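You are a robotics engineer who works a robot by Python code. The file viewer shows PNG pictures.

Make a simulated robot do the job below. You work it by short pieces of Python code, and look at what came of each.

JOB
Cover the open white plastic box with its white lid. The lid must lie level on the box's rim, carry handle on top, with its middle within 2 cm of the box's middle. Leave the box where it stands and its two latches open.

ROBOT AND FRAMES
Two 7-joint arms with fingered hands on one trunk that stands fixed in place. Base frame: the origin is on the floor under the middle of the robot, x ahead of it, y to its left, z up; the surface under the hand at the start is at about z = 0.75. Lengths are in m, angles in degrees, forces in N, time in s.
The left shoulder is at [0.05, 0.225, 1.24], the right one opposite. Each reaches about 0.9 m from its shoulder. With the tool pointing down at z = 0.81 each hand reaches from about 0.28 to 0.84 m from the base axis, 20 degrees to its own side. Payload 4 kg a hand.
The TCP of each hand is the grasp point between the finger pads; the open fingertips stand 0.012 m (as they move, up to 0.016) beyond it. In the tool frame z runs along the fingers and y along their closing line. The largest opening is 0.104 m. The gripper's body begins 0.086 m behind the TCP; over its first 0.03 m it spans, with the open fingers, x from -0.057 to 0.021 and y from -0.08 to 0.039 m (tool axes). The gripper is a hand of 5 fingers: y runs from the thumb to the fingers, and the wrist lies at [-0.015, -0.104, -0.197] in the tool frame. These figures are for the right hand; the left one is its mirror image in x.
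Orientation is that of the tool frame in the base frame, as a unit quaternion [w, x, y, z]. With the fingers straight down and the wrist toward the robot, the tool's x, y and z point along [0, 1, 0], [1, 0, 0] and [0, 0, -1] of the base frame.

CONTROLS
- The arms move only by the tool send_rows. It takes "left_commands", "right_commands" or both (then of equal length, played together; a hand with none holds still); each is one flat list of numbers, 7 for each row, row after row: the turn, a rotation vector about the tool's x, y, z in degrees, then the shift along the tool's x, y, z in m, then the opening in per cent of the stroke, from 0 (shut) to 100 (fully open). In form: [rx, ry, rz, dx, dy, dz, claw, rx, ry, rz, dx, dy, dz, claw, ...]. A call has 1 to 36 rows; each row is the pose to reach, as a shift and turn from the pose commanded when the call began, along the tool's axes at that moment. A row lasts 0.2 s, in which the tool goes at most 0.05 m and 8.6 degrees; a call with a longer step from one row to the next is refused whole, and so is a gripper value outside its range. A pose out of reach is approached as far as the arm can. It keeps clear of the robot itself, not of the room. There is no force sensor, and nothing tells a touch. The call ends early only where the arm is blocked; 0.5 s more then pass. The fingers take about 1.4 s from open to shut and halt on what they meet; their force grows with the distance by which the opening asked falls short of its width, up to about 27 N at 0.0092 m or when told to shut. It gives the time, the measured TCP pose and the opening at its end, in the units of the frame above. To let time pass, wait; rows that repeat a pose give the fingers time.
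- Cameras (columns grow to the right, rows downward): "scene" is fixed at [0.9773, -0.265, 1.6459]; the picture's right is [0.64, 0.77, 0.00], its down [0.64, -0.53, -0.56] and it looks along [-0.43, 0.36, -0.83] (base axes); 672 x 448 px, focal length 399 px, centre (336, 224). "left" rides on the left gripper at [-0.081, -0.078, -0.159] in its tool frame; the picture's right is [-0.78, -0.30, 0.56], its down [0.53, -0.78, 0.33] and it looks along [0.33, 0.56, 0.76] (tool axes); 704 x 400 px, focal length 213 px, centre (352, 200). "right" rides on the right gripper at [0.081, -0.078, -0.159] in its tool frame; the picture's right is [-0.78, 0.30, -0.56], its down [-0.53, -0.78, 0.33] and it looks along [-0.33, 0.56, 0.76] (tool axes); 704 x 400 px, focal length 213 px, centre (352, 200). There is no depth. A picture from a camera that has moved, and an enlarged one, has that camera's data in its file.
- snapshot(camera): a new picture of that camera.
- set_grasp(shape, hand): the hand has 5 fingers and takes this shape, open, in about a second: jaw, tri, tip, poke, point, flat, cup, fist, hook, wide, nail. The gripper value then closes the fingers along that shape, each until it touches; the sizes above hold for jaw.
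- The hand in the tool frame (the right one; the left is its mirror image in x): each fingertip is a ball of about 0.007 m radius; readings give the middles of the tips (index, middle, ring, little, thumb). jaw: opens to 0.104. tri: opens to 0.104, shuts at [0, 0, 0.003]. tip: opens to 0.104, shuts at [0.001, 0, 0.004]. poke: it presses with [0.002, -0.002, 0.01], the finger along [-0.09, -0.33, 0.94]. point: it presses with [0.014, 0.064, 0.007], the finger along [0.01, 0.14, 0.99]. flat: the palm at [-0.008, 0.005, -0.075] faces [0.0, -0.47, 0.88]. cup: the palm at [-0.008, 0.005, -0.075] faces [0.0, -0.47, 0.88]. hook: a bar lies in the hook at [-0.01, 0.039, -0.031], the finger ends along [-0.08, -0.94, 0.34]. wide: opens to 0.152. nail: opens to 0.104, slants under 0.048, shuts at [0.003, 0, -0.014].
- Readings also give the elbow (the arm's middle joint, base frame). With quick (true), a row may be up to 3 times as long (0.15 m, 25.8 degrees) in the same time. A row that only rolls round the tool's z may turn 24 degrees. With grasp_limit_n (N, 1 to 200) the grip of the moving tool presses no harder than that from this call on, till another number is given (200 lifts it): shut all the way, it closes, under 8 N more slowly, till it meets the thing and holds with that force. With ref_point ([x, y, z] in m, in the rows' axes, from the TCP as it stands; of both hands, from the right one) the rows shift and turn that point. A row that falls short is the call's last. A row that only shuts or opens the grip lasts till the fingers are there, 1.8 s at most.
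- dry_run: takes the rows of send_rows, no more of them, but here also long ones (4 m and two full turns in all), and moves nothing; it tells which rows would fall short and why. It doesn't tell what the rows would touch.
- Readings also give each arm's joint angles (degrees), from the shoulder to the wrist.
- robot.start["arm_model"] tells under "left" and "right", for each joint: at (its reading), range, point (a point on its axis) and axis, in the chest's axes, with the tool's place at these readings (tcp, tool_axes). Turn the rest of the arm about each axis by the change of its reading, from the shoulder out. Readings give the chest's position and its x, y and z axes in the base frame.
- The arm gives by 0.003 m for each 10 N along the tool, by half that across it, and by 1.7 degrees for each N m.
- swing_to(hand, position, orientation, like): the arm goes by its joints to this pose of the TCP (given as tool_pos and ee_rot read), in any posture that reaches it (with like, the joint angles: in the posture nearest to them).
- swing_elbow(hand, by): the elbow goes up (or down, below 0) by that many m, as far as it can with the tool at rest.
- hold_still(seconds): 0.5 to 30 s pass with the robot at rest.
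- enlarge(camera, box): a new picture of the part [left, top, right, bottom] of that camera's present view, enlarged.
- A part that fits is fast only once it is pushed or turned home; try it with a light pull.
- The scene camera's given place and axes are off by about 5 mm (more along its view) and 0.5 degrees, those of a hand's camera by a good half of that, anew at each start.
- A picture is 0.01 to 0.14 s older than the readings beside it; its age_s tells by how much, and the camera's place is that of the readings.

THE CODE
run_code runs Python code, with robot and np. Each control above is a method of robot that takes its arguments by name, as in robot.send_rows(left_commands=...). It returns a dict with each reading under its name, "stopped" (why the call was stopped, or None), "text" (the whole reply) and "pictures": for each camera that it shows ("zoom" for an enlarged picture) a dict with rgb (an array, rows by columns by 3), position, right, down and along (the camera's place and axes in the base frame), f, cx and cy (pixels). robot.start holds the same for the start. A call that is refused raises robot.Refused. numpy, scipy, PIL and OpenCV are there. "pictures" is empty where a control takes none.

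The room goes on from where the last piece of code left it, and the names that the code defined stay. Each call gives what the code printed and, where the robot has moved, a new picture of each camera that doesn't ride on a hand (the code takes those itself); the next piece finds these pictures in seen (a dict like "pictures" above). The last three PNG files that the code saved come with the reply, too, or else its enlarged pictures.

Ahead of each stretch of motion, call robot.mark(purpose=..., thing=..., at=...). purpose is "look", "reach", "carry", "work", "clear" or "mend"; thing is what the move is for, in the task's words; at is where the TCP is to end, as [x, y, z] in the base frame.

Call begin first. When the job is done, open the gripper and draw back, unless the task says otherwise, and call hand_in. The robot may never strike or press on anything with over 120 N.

Request:
begin()

```text
The code runs in /workdir/runs/start0.
time: 0.0
left_tool_pos: [0.4846, 0.417, 1.0727]
left_ee_rot: [0.0, 0.575, 0.818, 0.001]
left_opening: 0.1039
left_shape: jaw
left_fingertips: [[-0.0062, 0.0578, 0.0029], [0.0108, 0.0588, 0.0032], [0.0278, 0.0595, -0.0006], [0.0432, 0.0564, -0.0187], [0.0009, -0.0583, 0.0022]]
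left_joint angles: [27.6, 72.6, -12.8, 120.3, 54.5, -88.2, 49.9]
left_elbow: [0.118, 0.5575, 1.1519]
right_tool_pos: [0.552, 0.0003, 1.0814]
right_ee_rot: [0.0, 0.575, 0.818, 0.0]
right_opening: 0.1037
right_shape: jaw
right_fingertips: [[0.006, 0.0576, 0.0032], [-0.011, 0.0592, 0.0047], [-0.0275, 0.0598, -0.0004], [-0.0435, 0.0572, -0.0195], [-0.0003, -0.0588, 0.0023]]
right_joint angles: [70.8, 21.2, -60.2, 105.1, 47.0, -92.6, 48.7]
right_elbow: [0.3659, -0.3361, 1.1402]
chest position: [0.0001, 0.0003, 1.2383]
chest axes: [[1.0, 0.0, 0.0], [0.0, 1.0, 0.0], [0.0, 0.0, 1.0]]
at 0 s; pictures: scene
```

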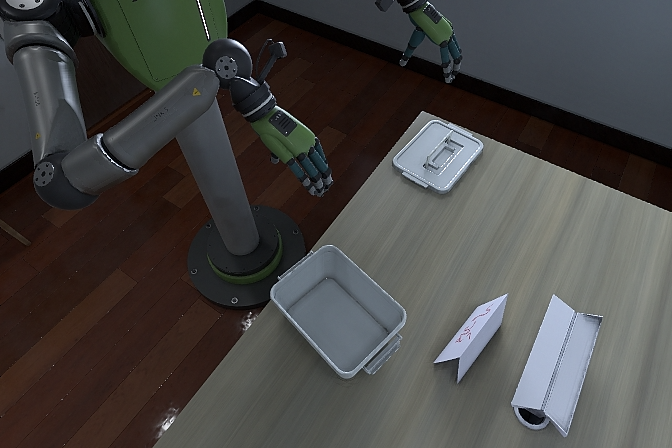

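```python
from PIL import Image
import json
print(robot.start.keys())
print(robot.start['arm_model'])
P={}
def save(p,name,sc=1):
    im=Image.fromarray(np.asarray(p['rgb']).astype(np.uint8))
    if sc!=1: im=im.resize((int(im.width*sc),int(im.height*sc)),Image.LANCZOS)
    im.save(name)
def info(p):
    return {k:v for k,v in p.items() if k!='rgb'}, p['rgb'].shape
r=robot.enlarge(camera='scene',box=[380,110,500,200]); P['lid0']=r['pictures']['zoom']; print(info(P['lid0']))
r=robot.enlarge(camera='scene',box=[250,230,430,390]); P['box0']=r['pictures']['zoom']; print(info(P['box0']))
print(r['text'])
save(P['lid0'],'lid0.png');save(P['box0'],'box0.png')
```

```text
dict_keys(['stopped', 'text', 'time', 'left_tool_pos', 'left_ee_rot', 'left_opening', 'left_shape', 'left_fingertips', 'left_joint angles', 'left_elbow', 'right_tool_pos', 'right_ee_rot', 'right_opening', 'right_shape', 'right_fingertips', 'right_joint angles', 'right_elbow', 'chest position', 'chest axes', 'pictures', 'arm_model'])
{'left': {'at': [27.56, 72.62, -12.76, 120.25, 54.52, -88.16, 49.87], 'range': [[-66.0, 170.0], [-23.0, 147.0], [-147.0, 147.0], [2.0, 144.0], [-164.0, 164.0], [-115.0, 115.0], [-172.0, 172.0]], 'point': [[0.05, 0.155, 0.0], [0.05, 0.225, 0.0], [0.0645, 0.3252, -0.0278], [0.1176, 0.5577, -0.0874], [0.2101, 0.5167, -0.0511], [0.381, 0.3961, 0.0301], [0.4121, 0.4073, -0.0138]], 'axis': [[0.0, -1.0, 0.0], [0.8865, 0.0, 0.4627], [-0.1382, -0.9544, 0.2648], [0.2349, -0.2913, -0.9273], [-0.7615, 0.5378, -0.3618], [-0.3556, -0.8133, -0.4605], [-0.5661, -0.2046, 0.7985]], 'slides': [False, False, False, False, False, False, False], 'tcp': [0.4843, 0.4175, -0.1671], 'tool_axes': [[-0.3394, 0.9406, 0.0004], [0.9406, 0.3394, 0.0002], [0.0001, 0.0004, -1.0]]}, 'right': {'at': [70.81, 21.23, -60.25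, 105.05, 47.04, -92.57, 48.72], 'range': [[-66.0, 170.0], [-23.0, 147.0], [-147.0, 147.0], [2.0, 144.0], [-164.0, 164.0], [-115.0, 115.0], [-172.0, 172.0]], 'point': [[0.05, -0.155, 0.0], [0.05, -0.225, 0.0], [0.1424, -0.263, -0.0322], [0.3673, -0.3355, -0.0999], [0.4095, -0.2459, -0.0583], [0.4579, -0.0494, 0.0387], [0.489, -0.0382, -0.0052]], 'axis': [[0.0, -1.0, 0.0], [-0.3287, 0.0, -0.9444], [0.8803, -0.3621, -0.3064], [0.1157, -0.4626, 0.879], [0.2156, 0.8755, 0.4323], [0.7884, -0.4173, 0.4519], [0.5659, 0.204, -0.7989]], 'slides': [False, False, False, False, False, False, False], 'tcp': [0.551, 0.0001, -0.1586], 'tool_axes': [[-0.3389, 0.9408, 0.0002], [0.9408, 0.3389, -0.0004], [-0.0004, 0.0, -1.0]]}}
({'position': array([ 0.9773, -0.265 ,  1.6459]), 'right': array([0.6394, 0.7689, 0.    ]), 'down': array([ 0.6391, -0.5315, -0.556 ]), 'along': array([-0.4275,  0.3555, -0.8312]), 'f': 1988.1, 'cx': -181.7, 'cy': 567.5, 'age_s': 0.112}, (448, 672, 3))
({'position': array([ 0.9773, -0.265 ,  1.6459]), 'right': array([0.6394, 0.7689, 0.    ]), 'down': array([ 0.6391, -0.5315, -0.556 ]), 'along': array([-0.4275,  0.3555, -0.8312]), 'f': 1118.3, 'cx': 324.8, 'cy': -16.8, 'age_s': 0.112}, (448, 672, 3))
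2.80 times; it has an f, cx and cy of its own
at 0 s; pictures: lid0.png, box0.png
```

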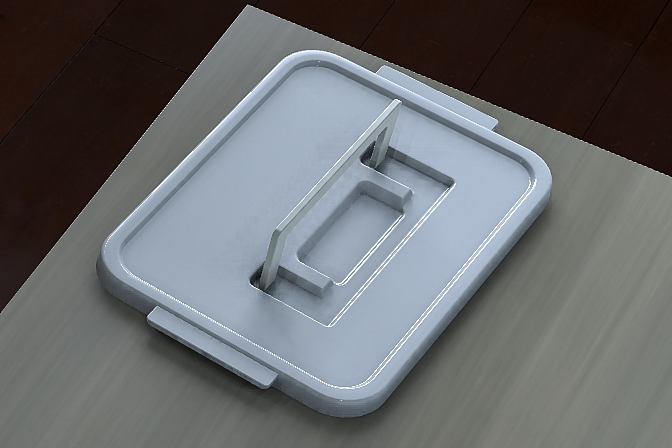

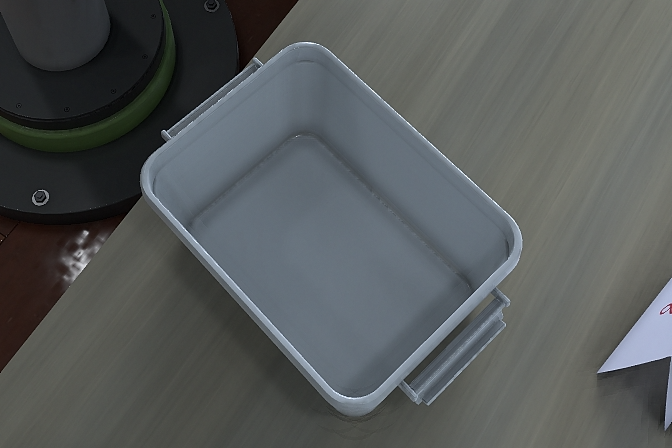

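```python
r=robot.snapshot(camera='left'); P['L0']=r['pictures']['left']; print(info(P['L0']))
r=robot.snapshot(camera='right'); P['R0']=r['pictures']['right']; print(info(P['R0']))
r=robot.snapshot(camera='scene'); P['S0']=r['pictures']['scene']; print(info(P['S0']))
save(P['L0'],'L0.png',2);save(P['R0'],'R0.png',2);save(P['S0'],'S0.png',2)
```

```text
({'position': array([0.4384, 0.315 , 1.2328]), 'right': array([-0.0144, -0.8313, -0.5557]), 'down': array([-0.9117,  0.2392, -0.3341]), 'along': array([ 0.4107,  0.5018, -0.7613]), 'f': 212.9, 'cx': 352.0, 'cy': 200.0, 'age_s': 0.118}, (400, 704, 3))
({'position': array([0.4491, 0.0508, 1.2404]), 'right': array([ 0.5404, -0.6302,  0.5575]), 'down': array([-0.5504, -0.7659, -0.3323]), 'along': array([ 0.6364, -0.1274, -0.7608]), 'f': 212.9, 'cx': 352.0, 'cy': 200.0, 'age_s': 0.092}, (400, 704, 3))
({'position': array([ 0.9773, -0.265 ,  1.6459]), 'right': array([0.6394, 0.7689, 0.    ]), 'down': array([ 0.6391, -0.5315, -0.556 ]), 'along': array([-0.4275,  0.3555, -0.8312]), 'f': 399.4, 'cx': 336.0, 'cy': 224.0, 'age_s': 0.112}, (448, 672, 3))
at 0 s; pictures: L0.png, R0.png, S0.png
```

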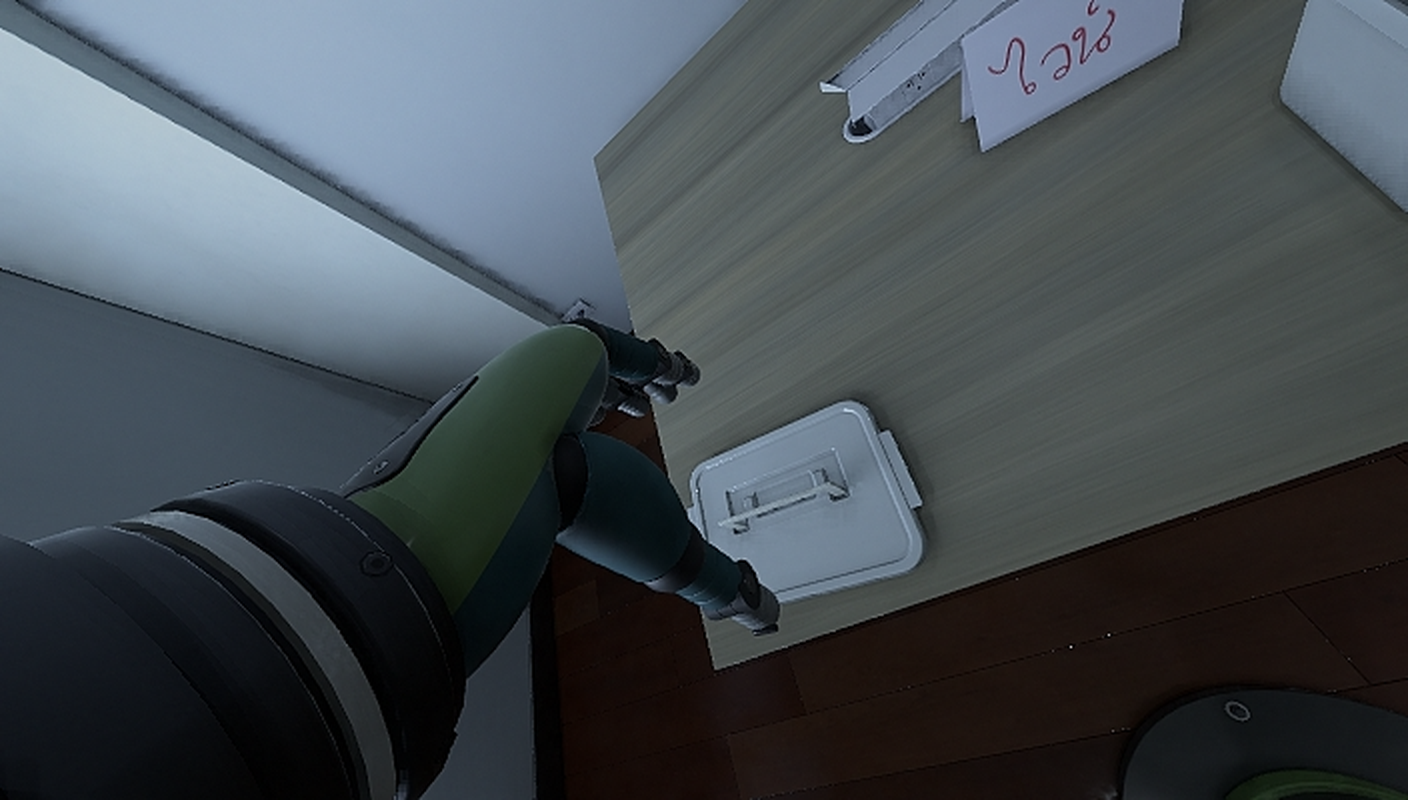

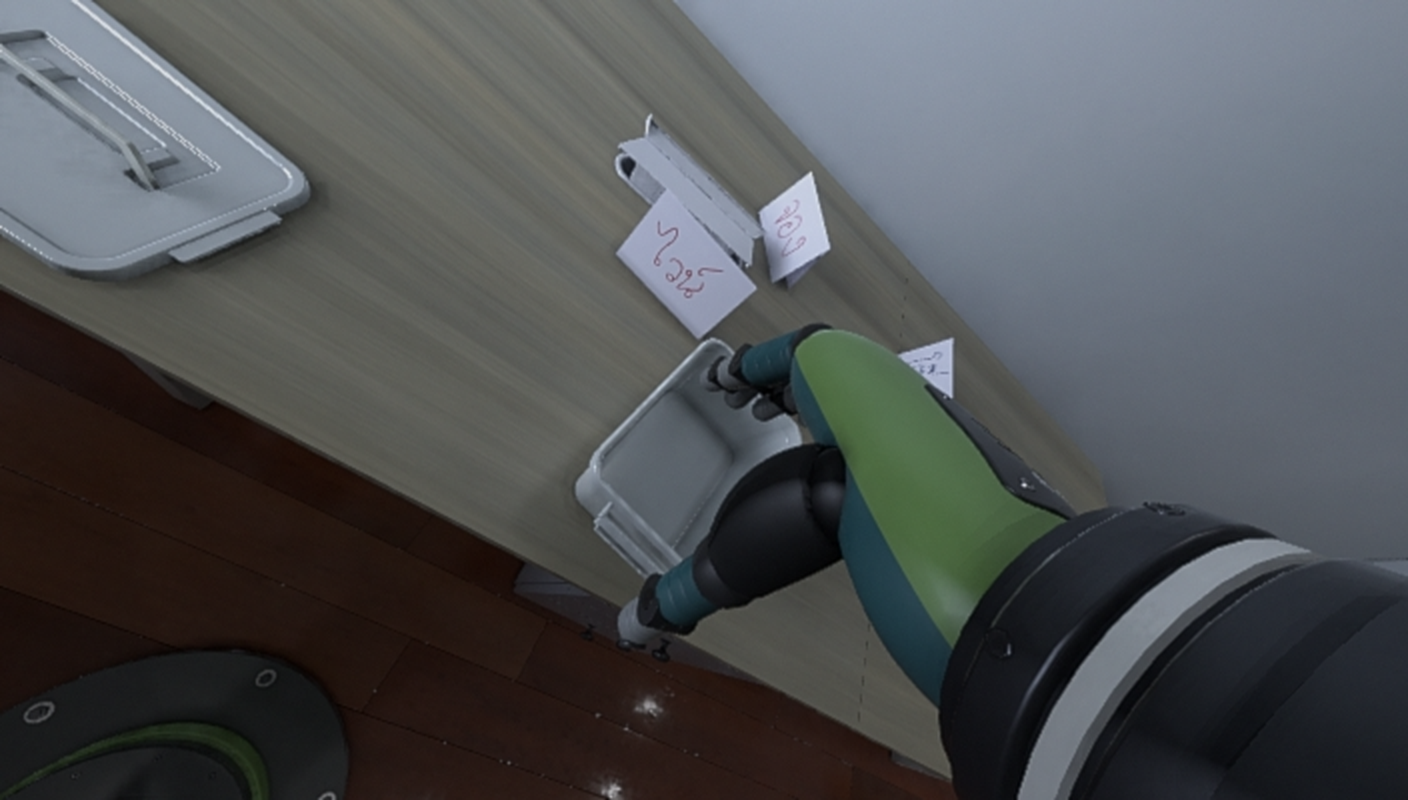

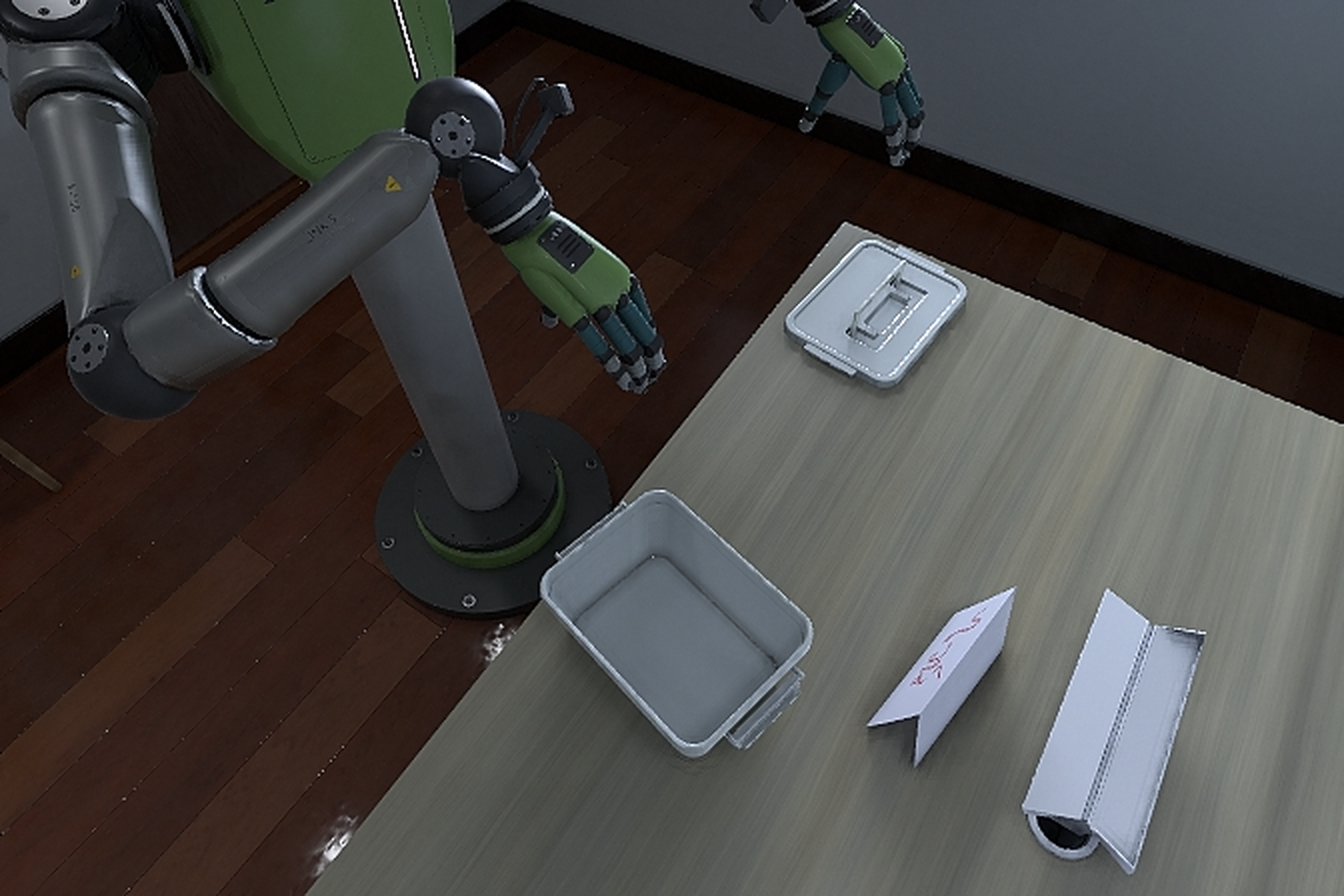

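```python
r=robot.enlarge(camera='left',box=[330,185,480,315]); P['Llid']=r['pictures']['zoom']; print(info(P['Llid']))
r=robot.enlarge(camera='right',box=[0,0,170,150]); P['Rlid']=r['pictures']['zoom']; print(info(P['Rlid']))
r=robot.enlarge(camera='right',box=[270,155,420,300]); P['Rbox']=r['pictures']['zoom']; print(info(P['Rbox']))
for k in ['Llid','Rlid','Rbox']: save(P[k],k+'.png',2)
```

```text
({'position': array([0.4384, 0.315 , 1.2328]), 'right': array([-0.0144, -0.8313, -0.5557]), 'down': array([-0.9117,  0.2392, -0.3341]), 'along': array([ 0.4107,  0.5018, -0.7613]), 'f': 655.2, 'cx': 188.9, 'cy': 46.2, 'age_s': 0.118}, (400, 704, 3))
({'position': array([0.4491, 0.0508, 1.2404]), 'right': array([ 0.5404, -0.6302,  0.5575]), 'down': array([-0.5504, -0.7659, -0.3323]), 'along': array([ 0.6364, -0.1274, -0.7608]), 'f': 567.8, 'cx': 938.7, 'cy': 533.3, 'age_s': 0.092}, (400, 704, 3))
({'position': array([0.4491, 0.0508, 1.2404]), 'right': array([ 0.5404, -0.6302,  0.5575]), 'down': array([-0.5504, -0.7659, -0.3323]), 'along': array([ 0.6364, -0.1274, -0.7608]), 'f': 587.4, 'cx': 371.3, 'cy': 124.1, 'age_s': 0.092}, (400, 704, 3))
at 0 s; pictures: Llid.png, Rlid.png, Rbox.png
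```

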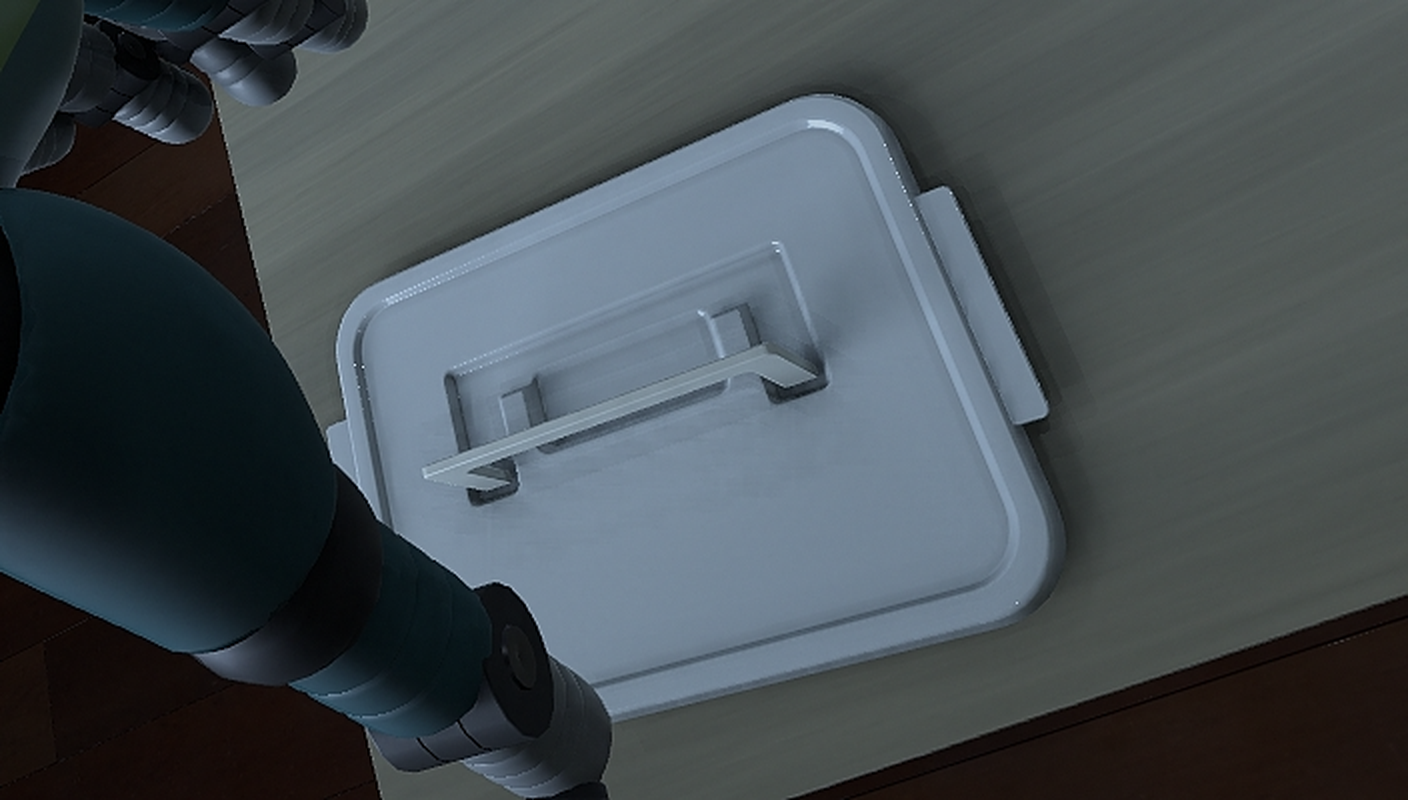

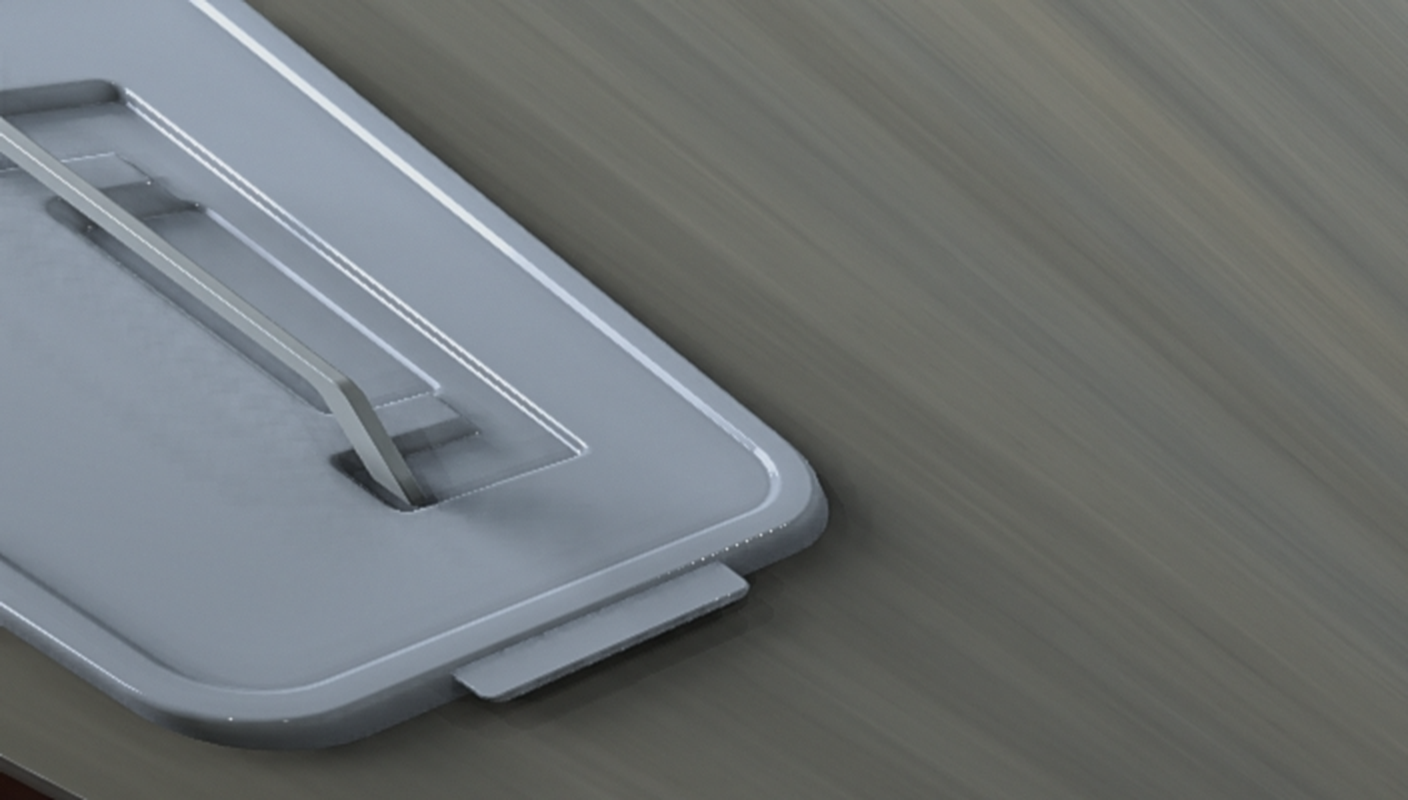

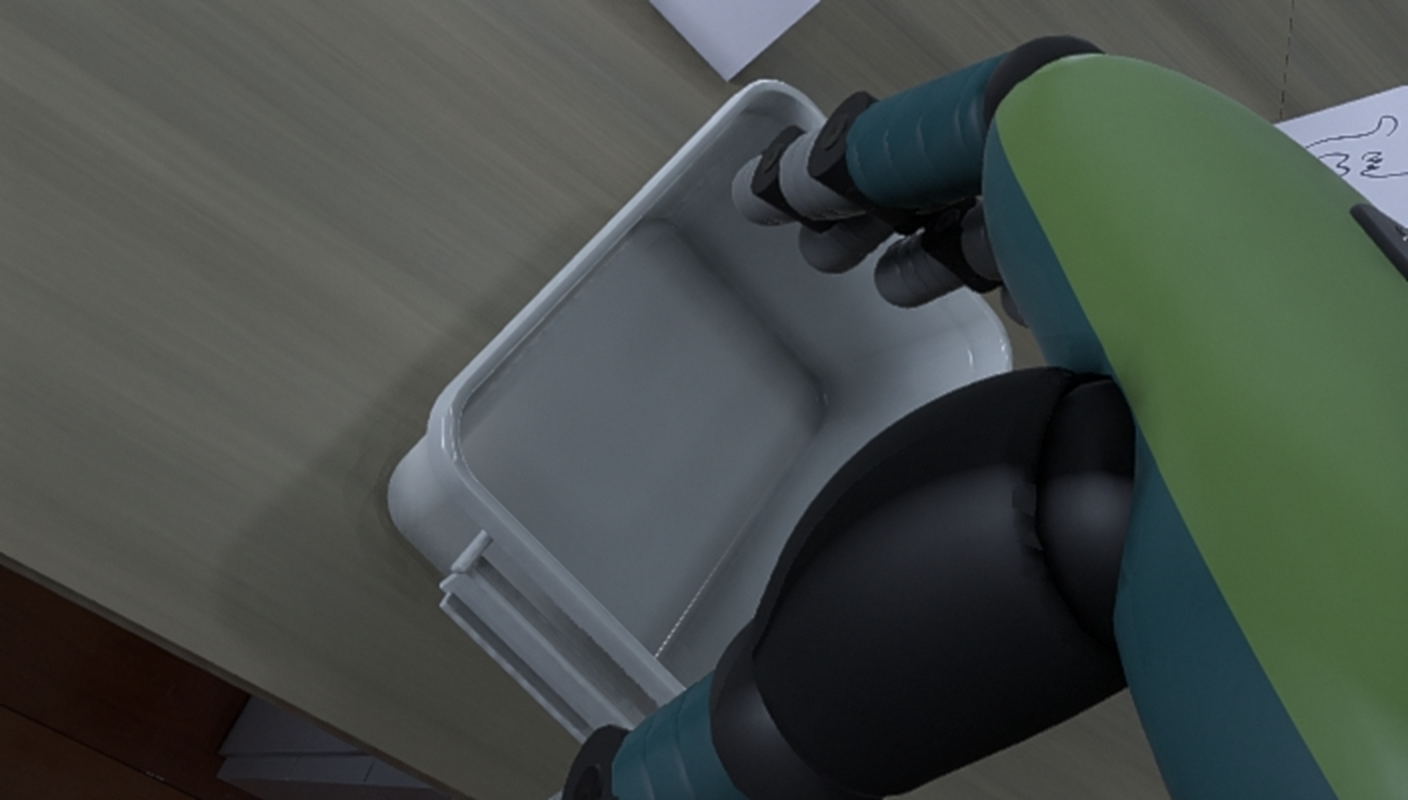

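```python
from scipy.spatial.transform import Rotation as Rot
from scipy.optimize import least_squares
import cv2
np.set_printoptions(precision=4,suppress=True)
def ray(p,u,v):
    d=np.array(p['along'])+np.array(p['right'])*(u-p['cx'])/p['f']+np.array(p['down'])*(v-p['cy'])/p['f']
    return np.array(p['position']),d/np.linalg.norm(d)
def proj(p,X):
    d=np.asarray(X)-np.array(p['position'])
    z=d@np.array(p['along'])
    return np.stack([p['cx']+p['f']*(d@np.array(p['right']))/z,p['cy']+p['f']*(d@np.array(p['down']))/z],-1)
def onz(p,u,v,z):
    o,d=ray(p,u,v); return o+d*(z-o[2])/d[2]
def tri(obs):
    A=np.zeros((3,3));b=np.zeros(3);rs=[]
    for p,u,v in obs:
        o,d=ray(p,u,v);M=np.eye(3)-np.outer(d,d);A+=M;b+=M@o;rs.append((o,M))
    X=np.linalg.solve(A,b)
    return X,np.array([np.linalg.norm(M@(X-o)) for o,M in rs])
S,L,R=P['lid0'],P['Llid'],P['Rlid']
pts={'hnear':[(S,277,230),(L,765/2,346/2),(R,340/2,382/2)],
'hfar':[(S,398,101),(L,425/2,472/2)],
'tabA':[(S,270,387),(L,948/2,187/2),(R,748/2,590/2)],
'tabB':[(S,148,319),(L,1048/2,415/2),(R,495/2,700/2)],
'recA':[(S,330,326),(L,779/2,243/2),(R,587/2,452/2)],
'recB':[(S,455,182),(L,447/2,374/2),(R,122/2,88/2)],
'tablecorner':[(S,248,5),(P['L0'],716/2,669/2)],
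}
for k,o in pts.items(): print(k,*tri(o))
for k in ['hnear','tabA','tabB','recA','recB']: print(k,'L+R',*tri(pts[k][1:]))
```

```text
hnear [0.5331 0.446  0.8042] [0.0009 0.0048 0.0054]
hfar [0.5093 0.5775 0.8073] [0.0003 0.0003]
tabA [0.59   0.3887 0.7596] [0.0028 0.0044 0.0059]
tabB [0.5099 0.3724 0.7598] [0.0017 0.0035 0.0045]
recA [0.5813 0.4499 0.7596] [0.0021 0.0042 0.0053]
recB [0.5525 0.5955 0.7595] [0.0024 0.0035 0.0043]
tablecorner [0.3597 0.6166 0.7609] [0.0009 0.0009]
hnear L+R [0.5324 0.4445 0.806 ] [0.0051 0.0051]
tabA L+R [0.5885 0.3865 0.7617] [0.0049 0.0049]
tabB L+R [0.5094 0.3715 0.7599] [0.004 0.004]
recA L+R [0.58   0.4476 0.762 ] [0.0046 0.0046]
recB L+R [0.5516 0.5926 0.7612] [0.0037 0.0037]
at 0 s; pictures: none, as the robot has not moved
```

```python
def zoom(cam,box,name,sc=2):
    r=robot.enlarge(camera=cam,box=box); P[name]=r['pictures']['zoom']; save(P[name],name+'.png',sc); return P[name]
zoom('scene',[400,122,484,178],'Sh')
zoom('scene',[262,235,362,315],'Sb1')
zoom('scene',[320,298,420,388],'Sb2')
```

```text
at 0 s; pictures: Sh.png, Sb1.png, Sb2.png
```

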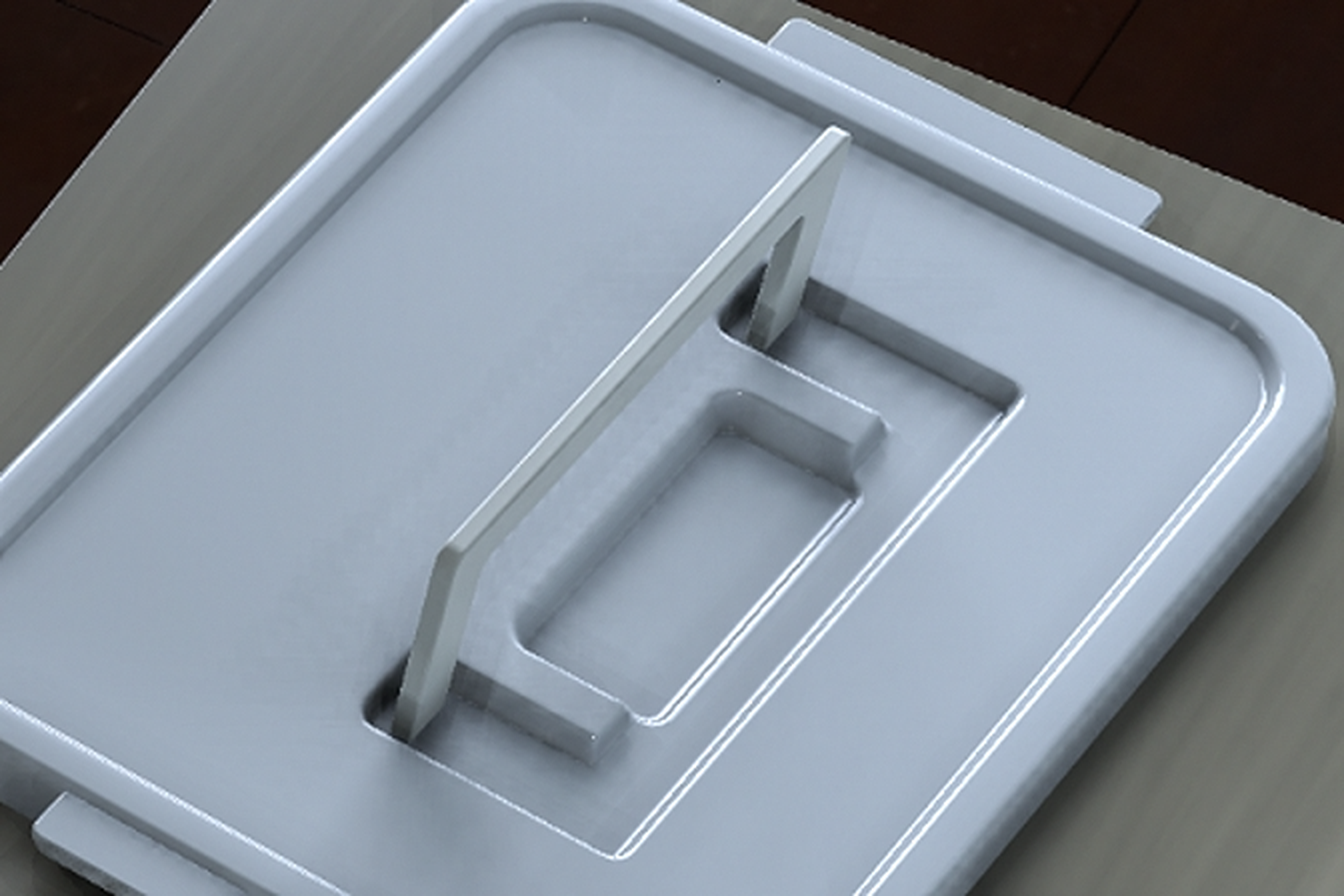

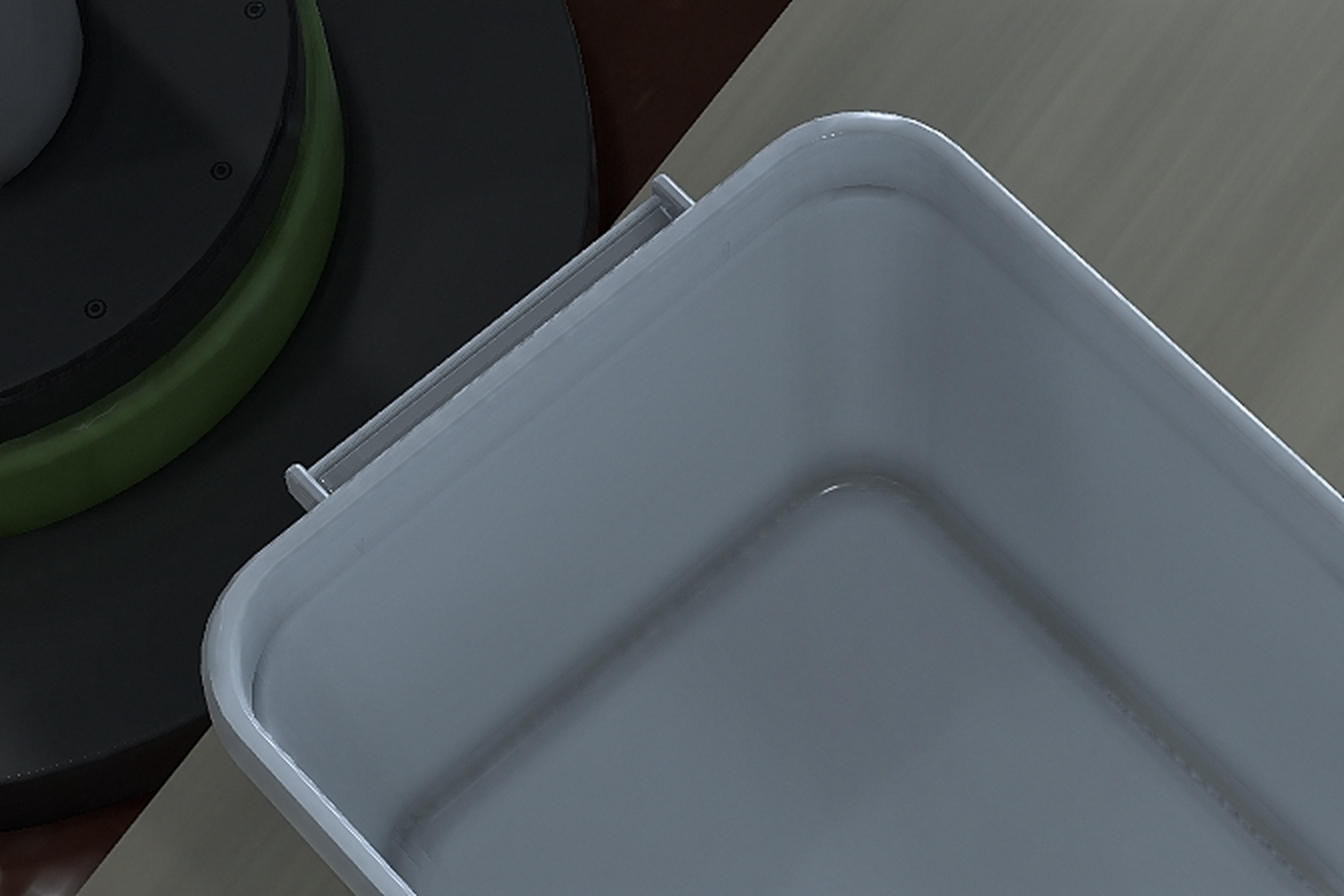

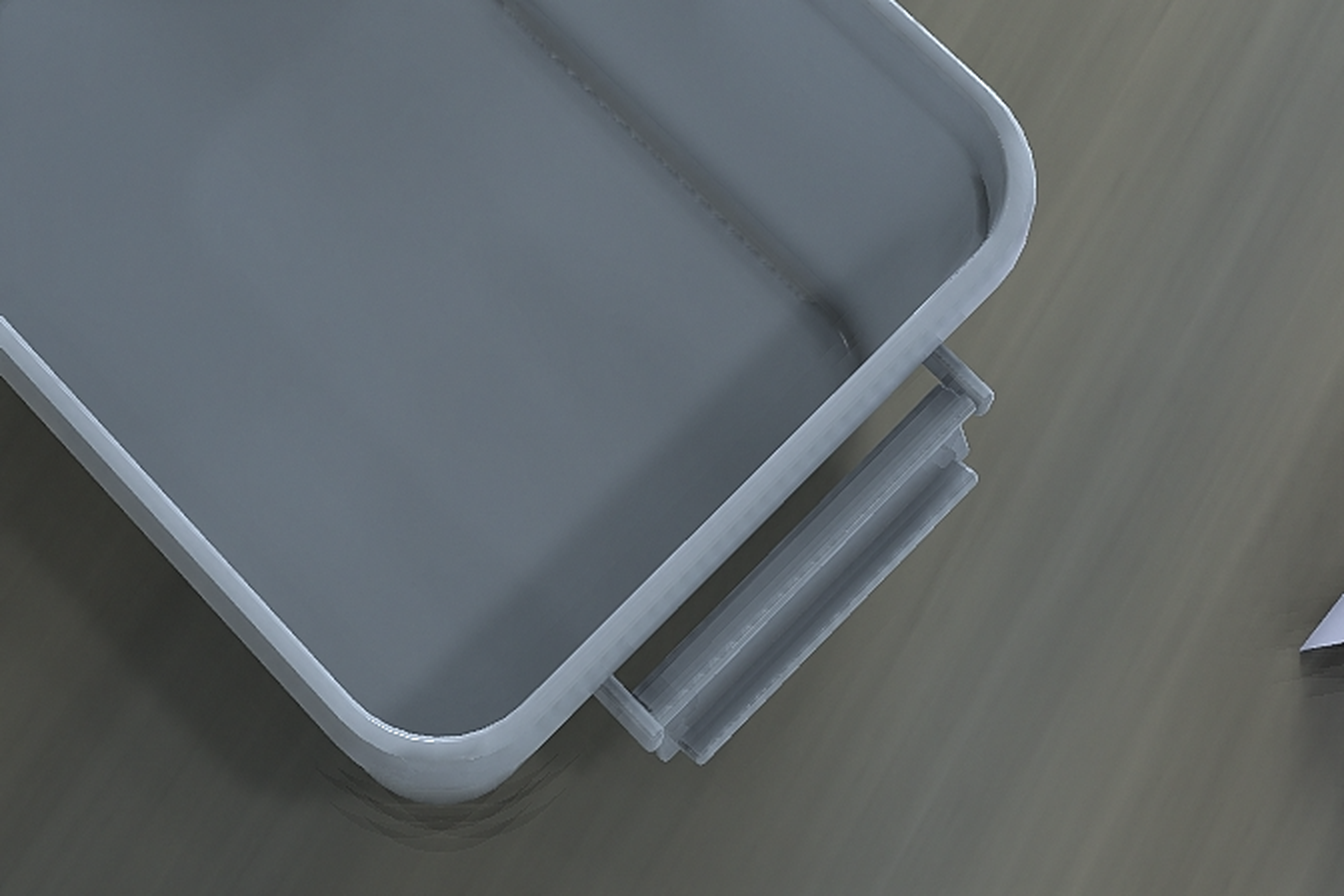

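```python
zoom('scene',[420,280,530,390],'Sc')
zoom('left',[470,0,704,120],'Lc')
zoom('right',[295,75,430,180],'Rc')
```

```text
at 0 s; pictures: Sc.png, Lc.png, Rc.png
```

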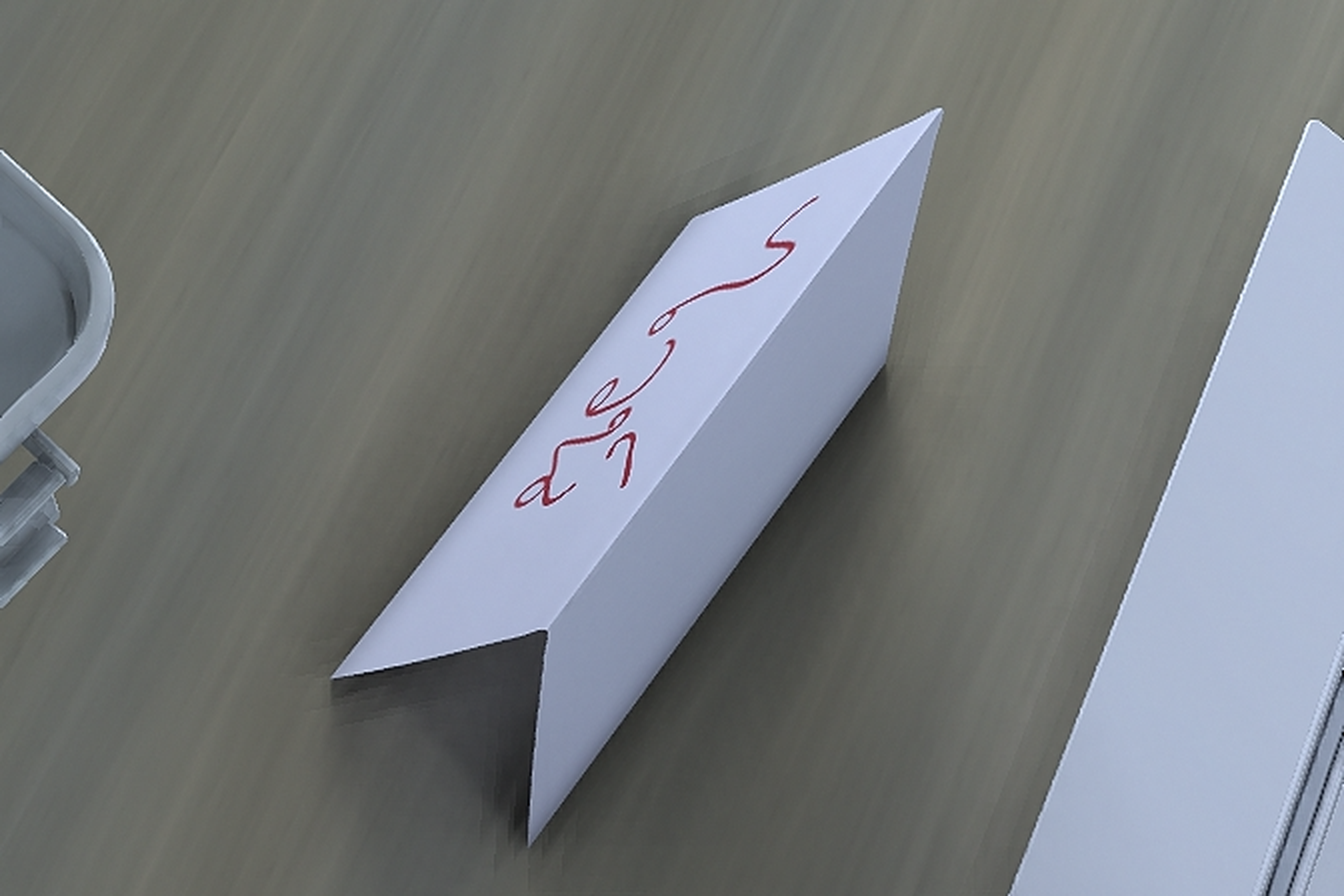

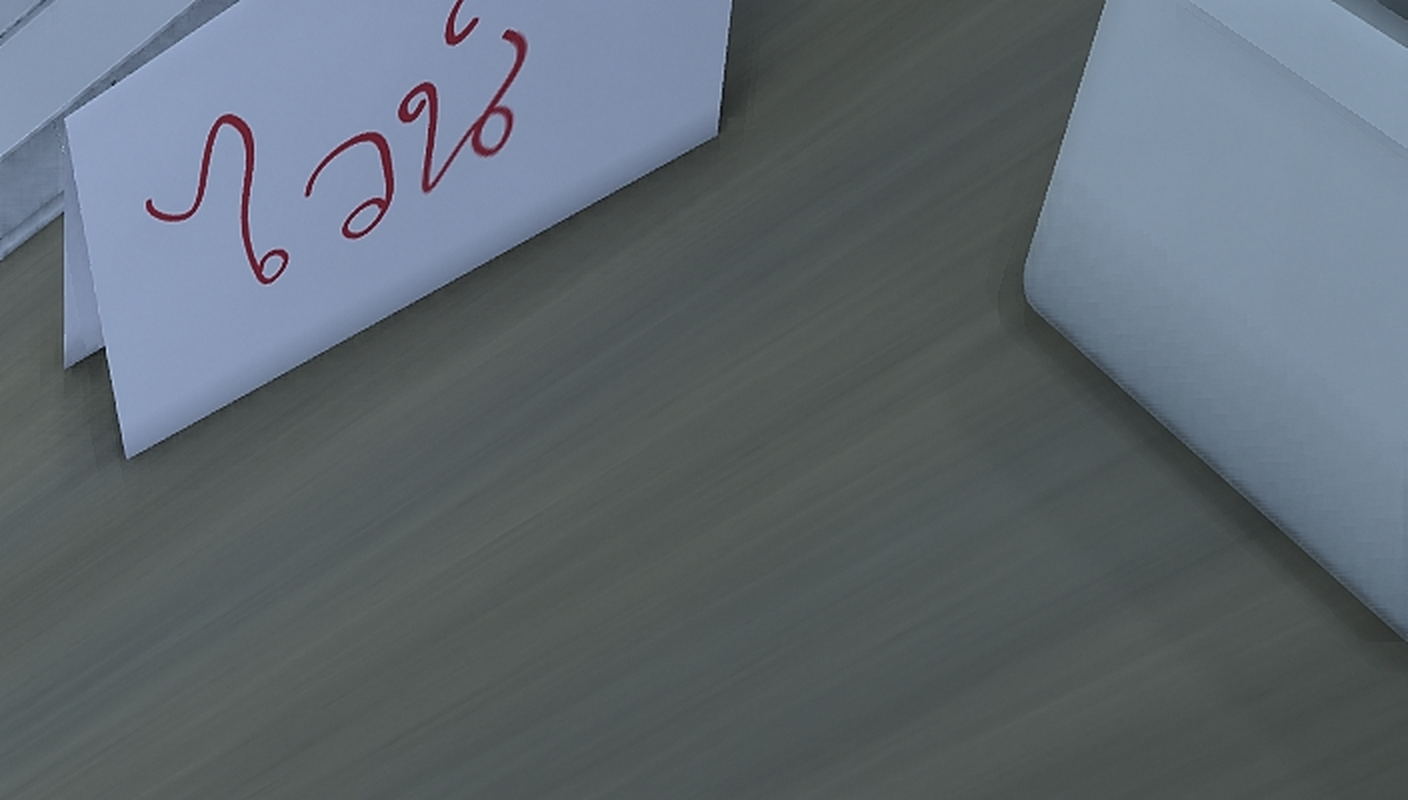

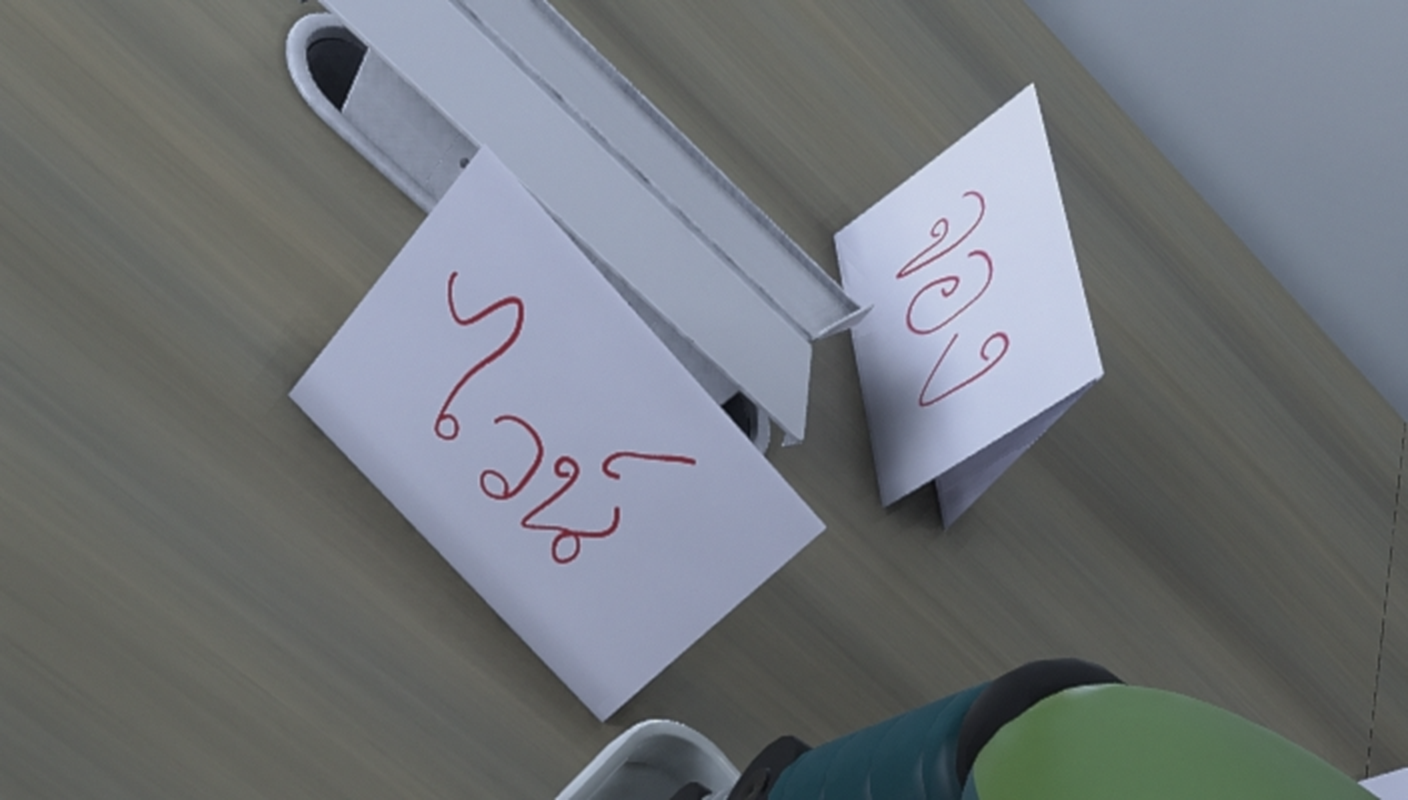

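```python
zoom('scene',[262,130,352,205],'SRh')
zoom('scene',[385,15,480,90],'SLh')
zoom('scene',[180,195,320,315],'Sbase')
st=robot.start
def TR(r,h):
    q=r[h+'_ee_rot']; return np.array(r[h+'_tool_pos']),Rot.from_quat([q[1],q[2],q[3],q[0]]).as_matrix()
from PIL import ImageDraw
def overlay(name,pts3,out=None,sc=2,rad=None,lines=None,col=(255,0,0)):
    p=P[name] if isinstance(name,str) else name
    im=Image.fromarray(np.asarray(p['rgb']).astype(np.uint8)); im=im.resize((im.width*sc,im.height*sc),Image.LANCZOS)
    d=ImageDraw.Draw(im)
    for X in pts3:
        u,v=proj(p,X)*sc
        rr=3 if rad is None else rad*p['f']*sc/((np.array(X)-p['position'])@p['along'])
        d.ellipse([u-rr,v-rr,u+rr,v+rr],outline=col)
    for ln in (lines or []):
        uv=proj(p,np.array(ln))*sc
        d.line([tuple(x) for x in uv],fill=(0,255,0))
    im.save(out or (name+'.png'))
for h,n in [('right','SRh'),('left','SLh')]:
    t,Rm=TR(st,h); tips=[t+Rm@np.array(x) for x in st[h+'_fingertips']]
    overlay(n,tips,rad=0.007)
overlay('Sbase',[[0,0,0]],lines=[[[r_*np.cos(a),r_*np.sin(a),0.0] for a in np.linspace(0,6.283,60)] for r_ in [0.28]])
```

```text
at 0 s; pictures: SRh.png, SLh.png, Sbase.png
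```

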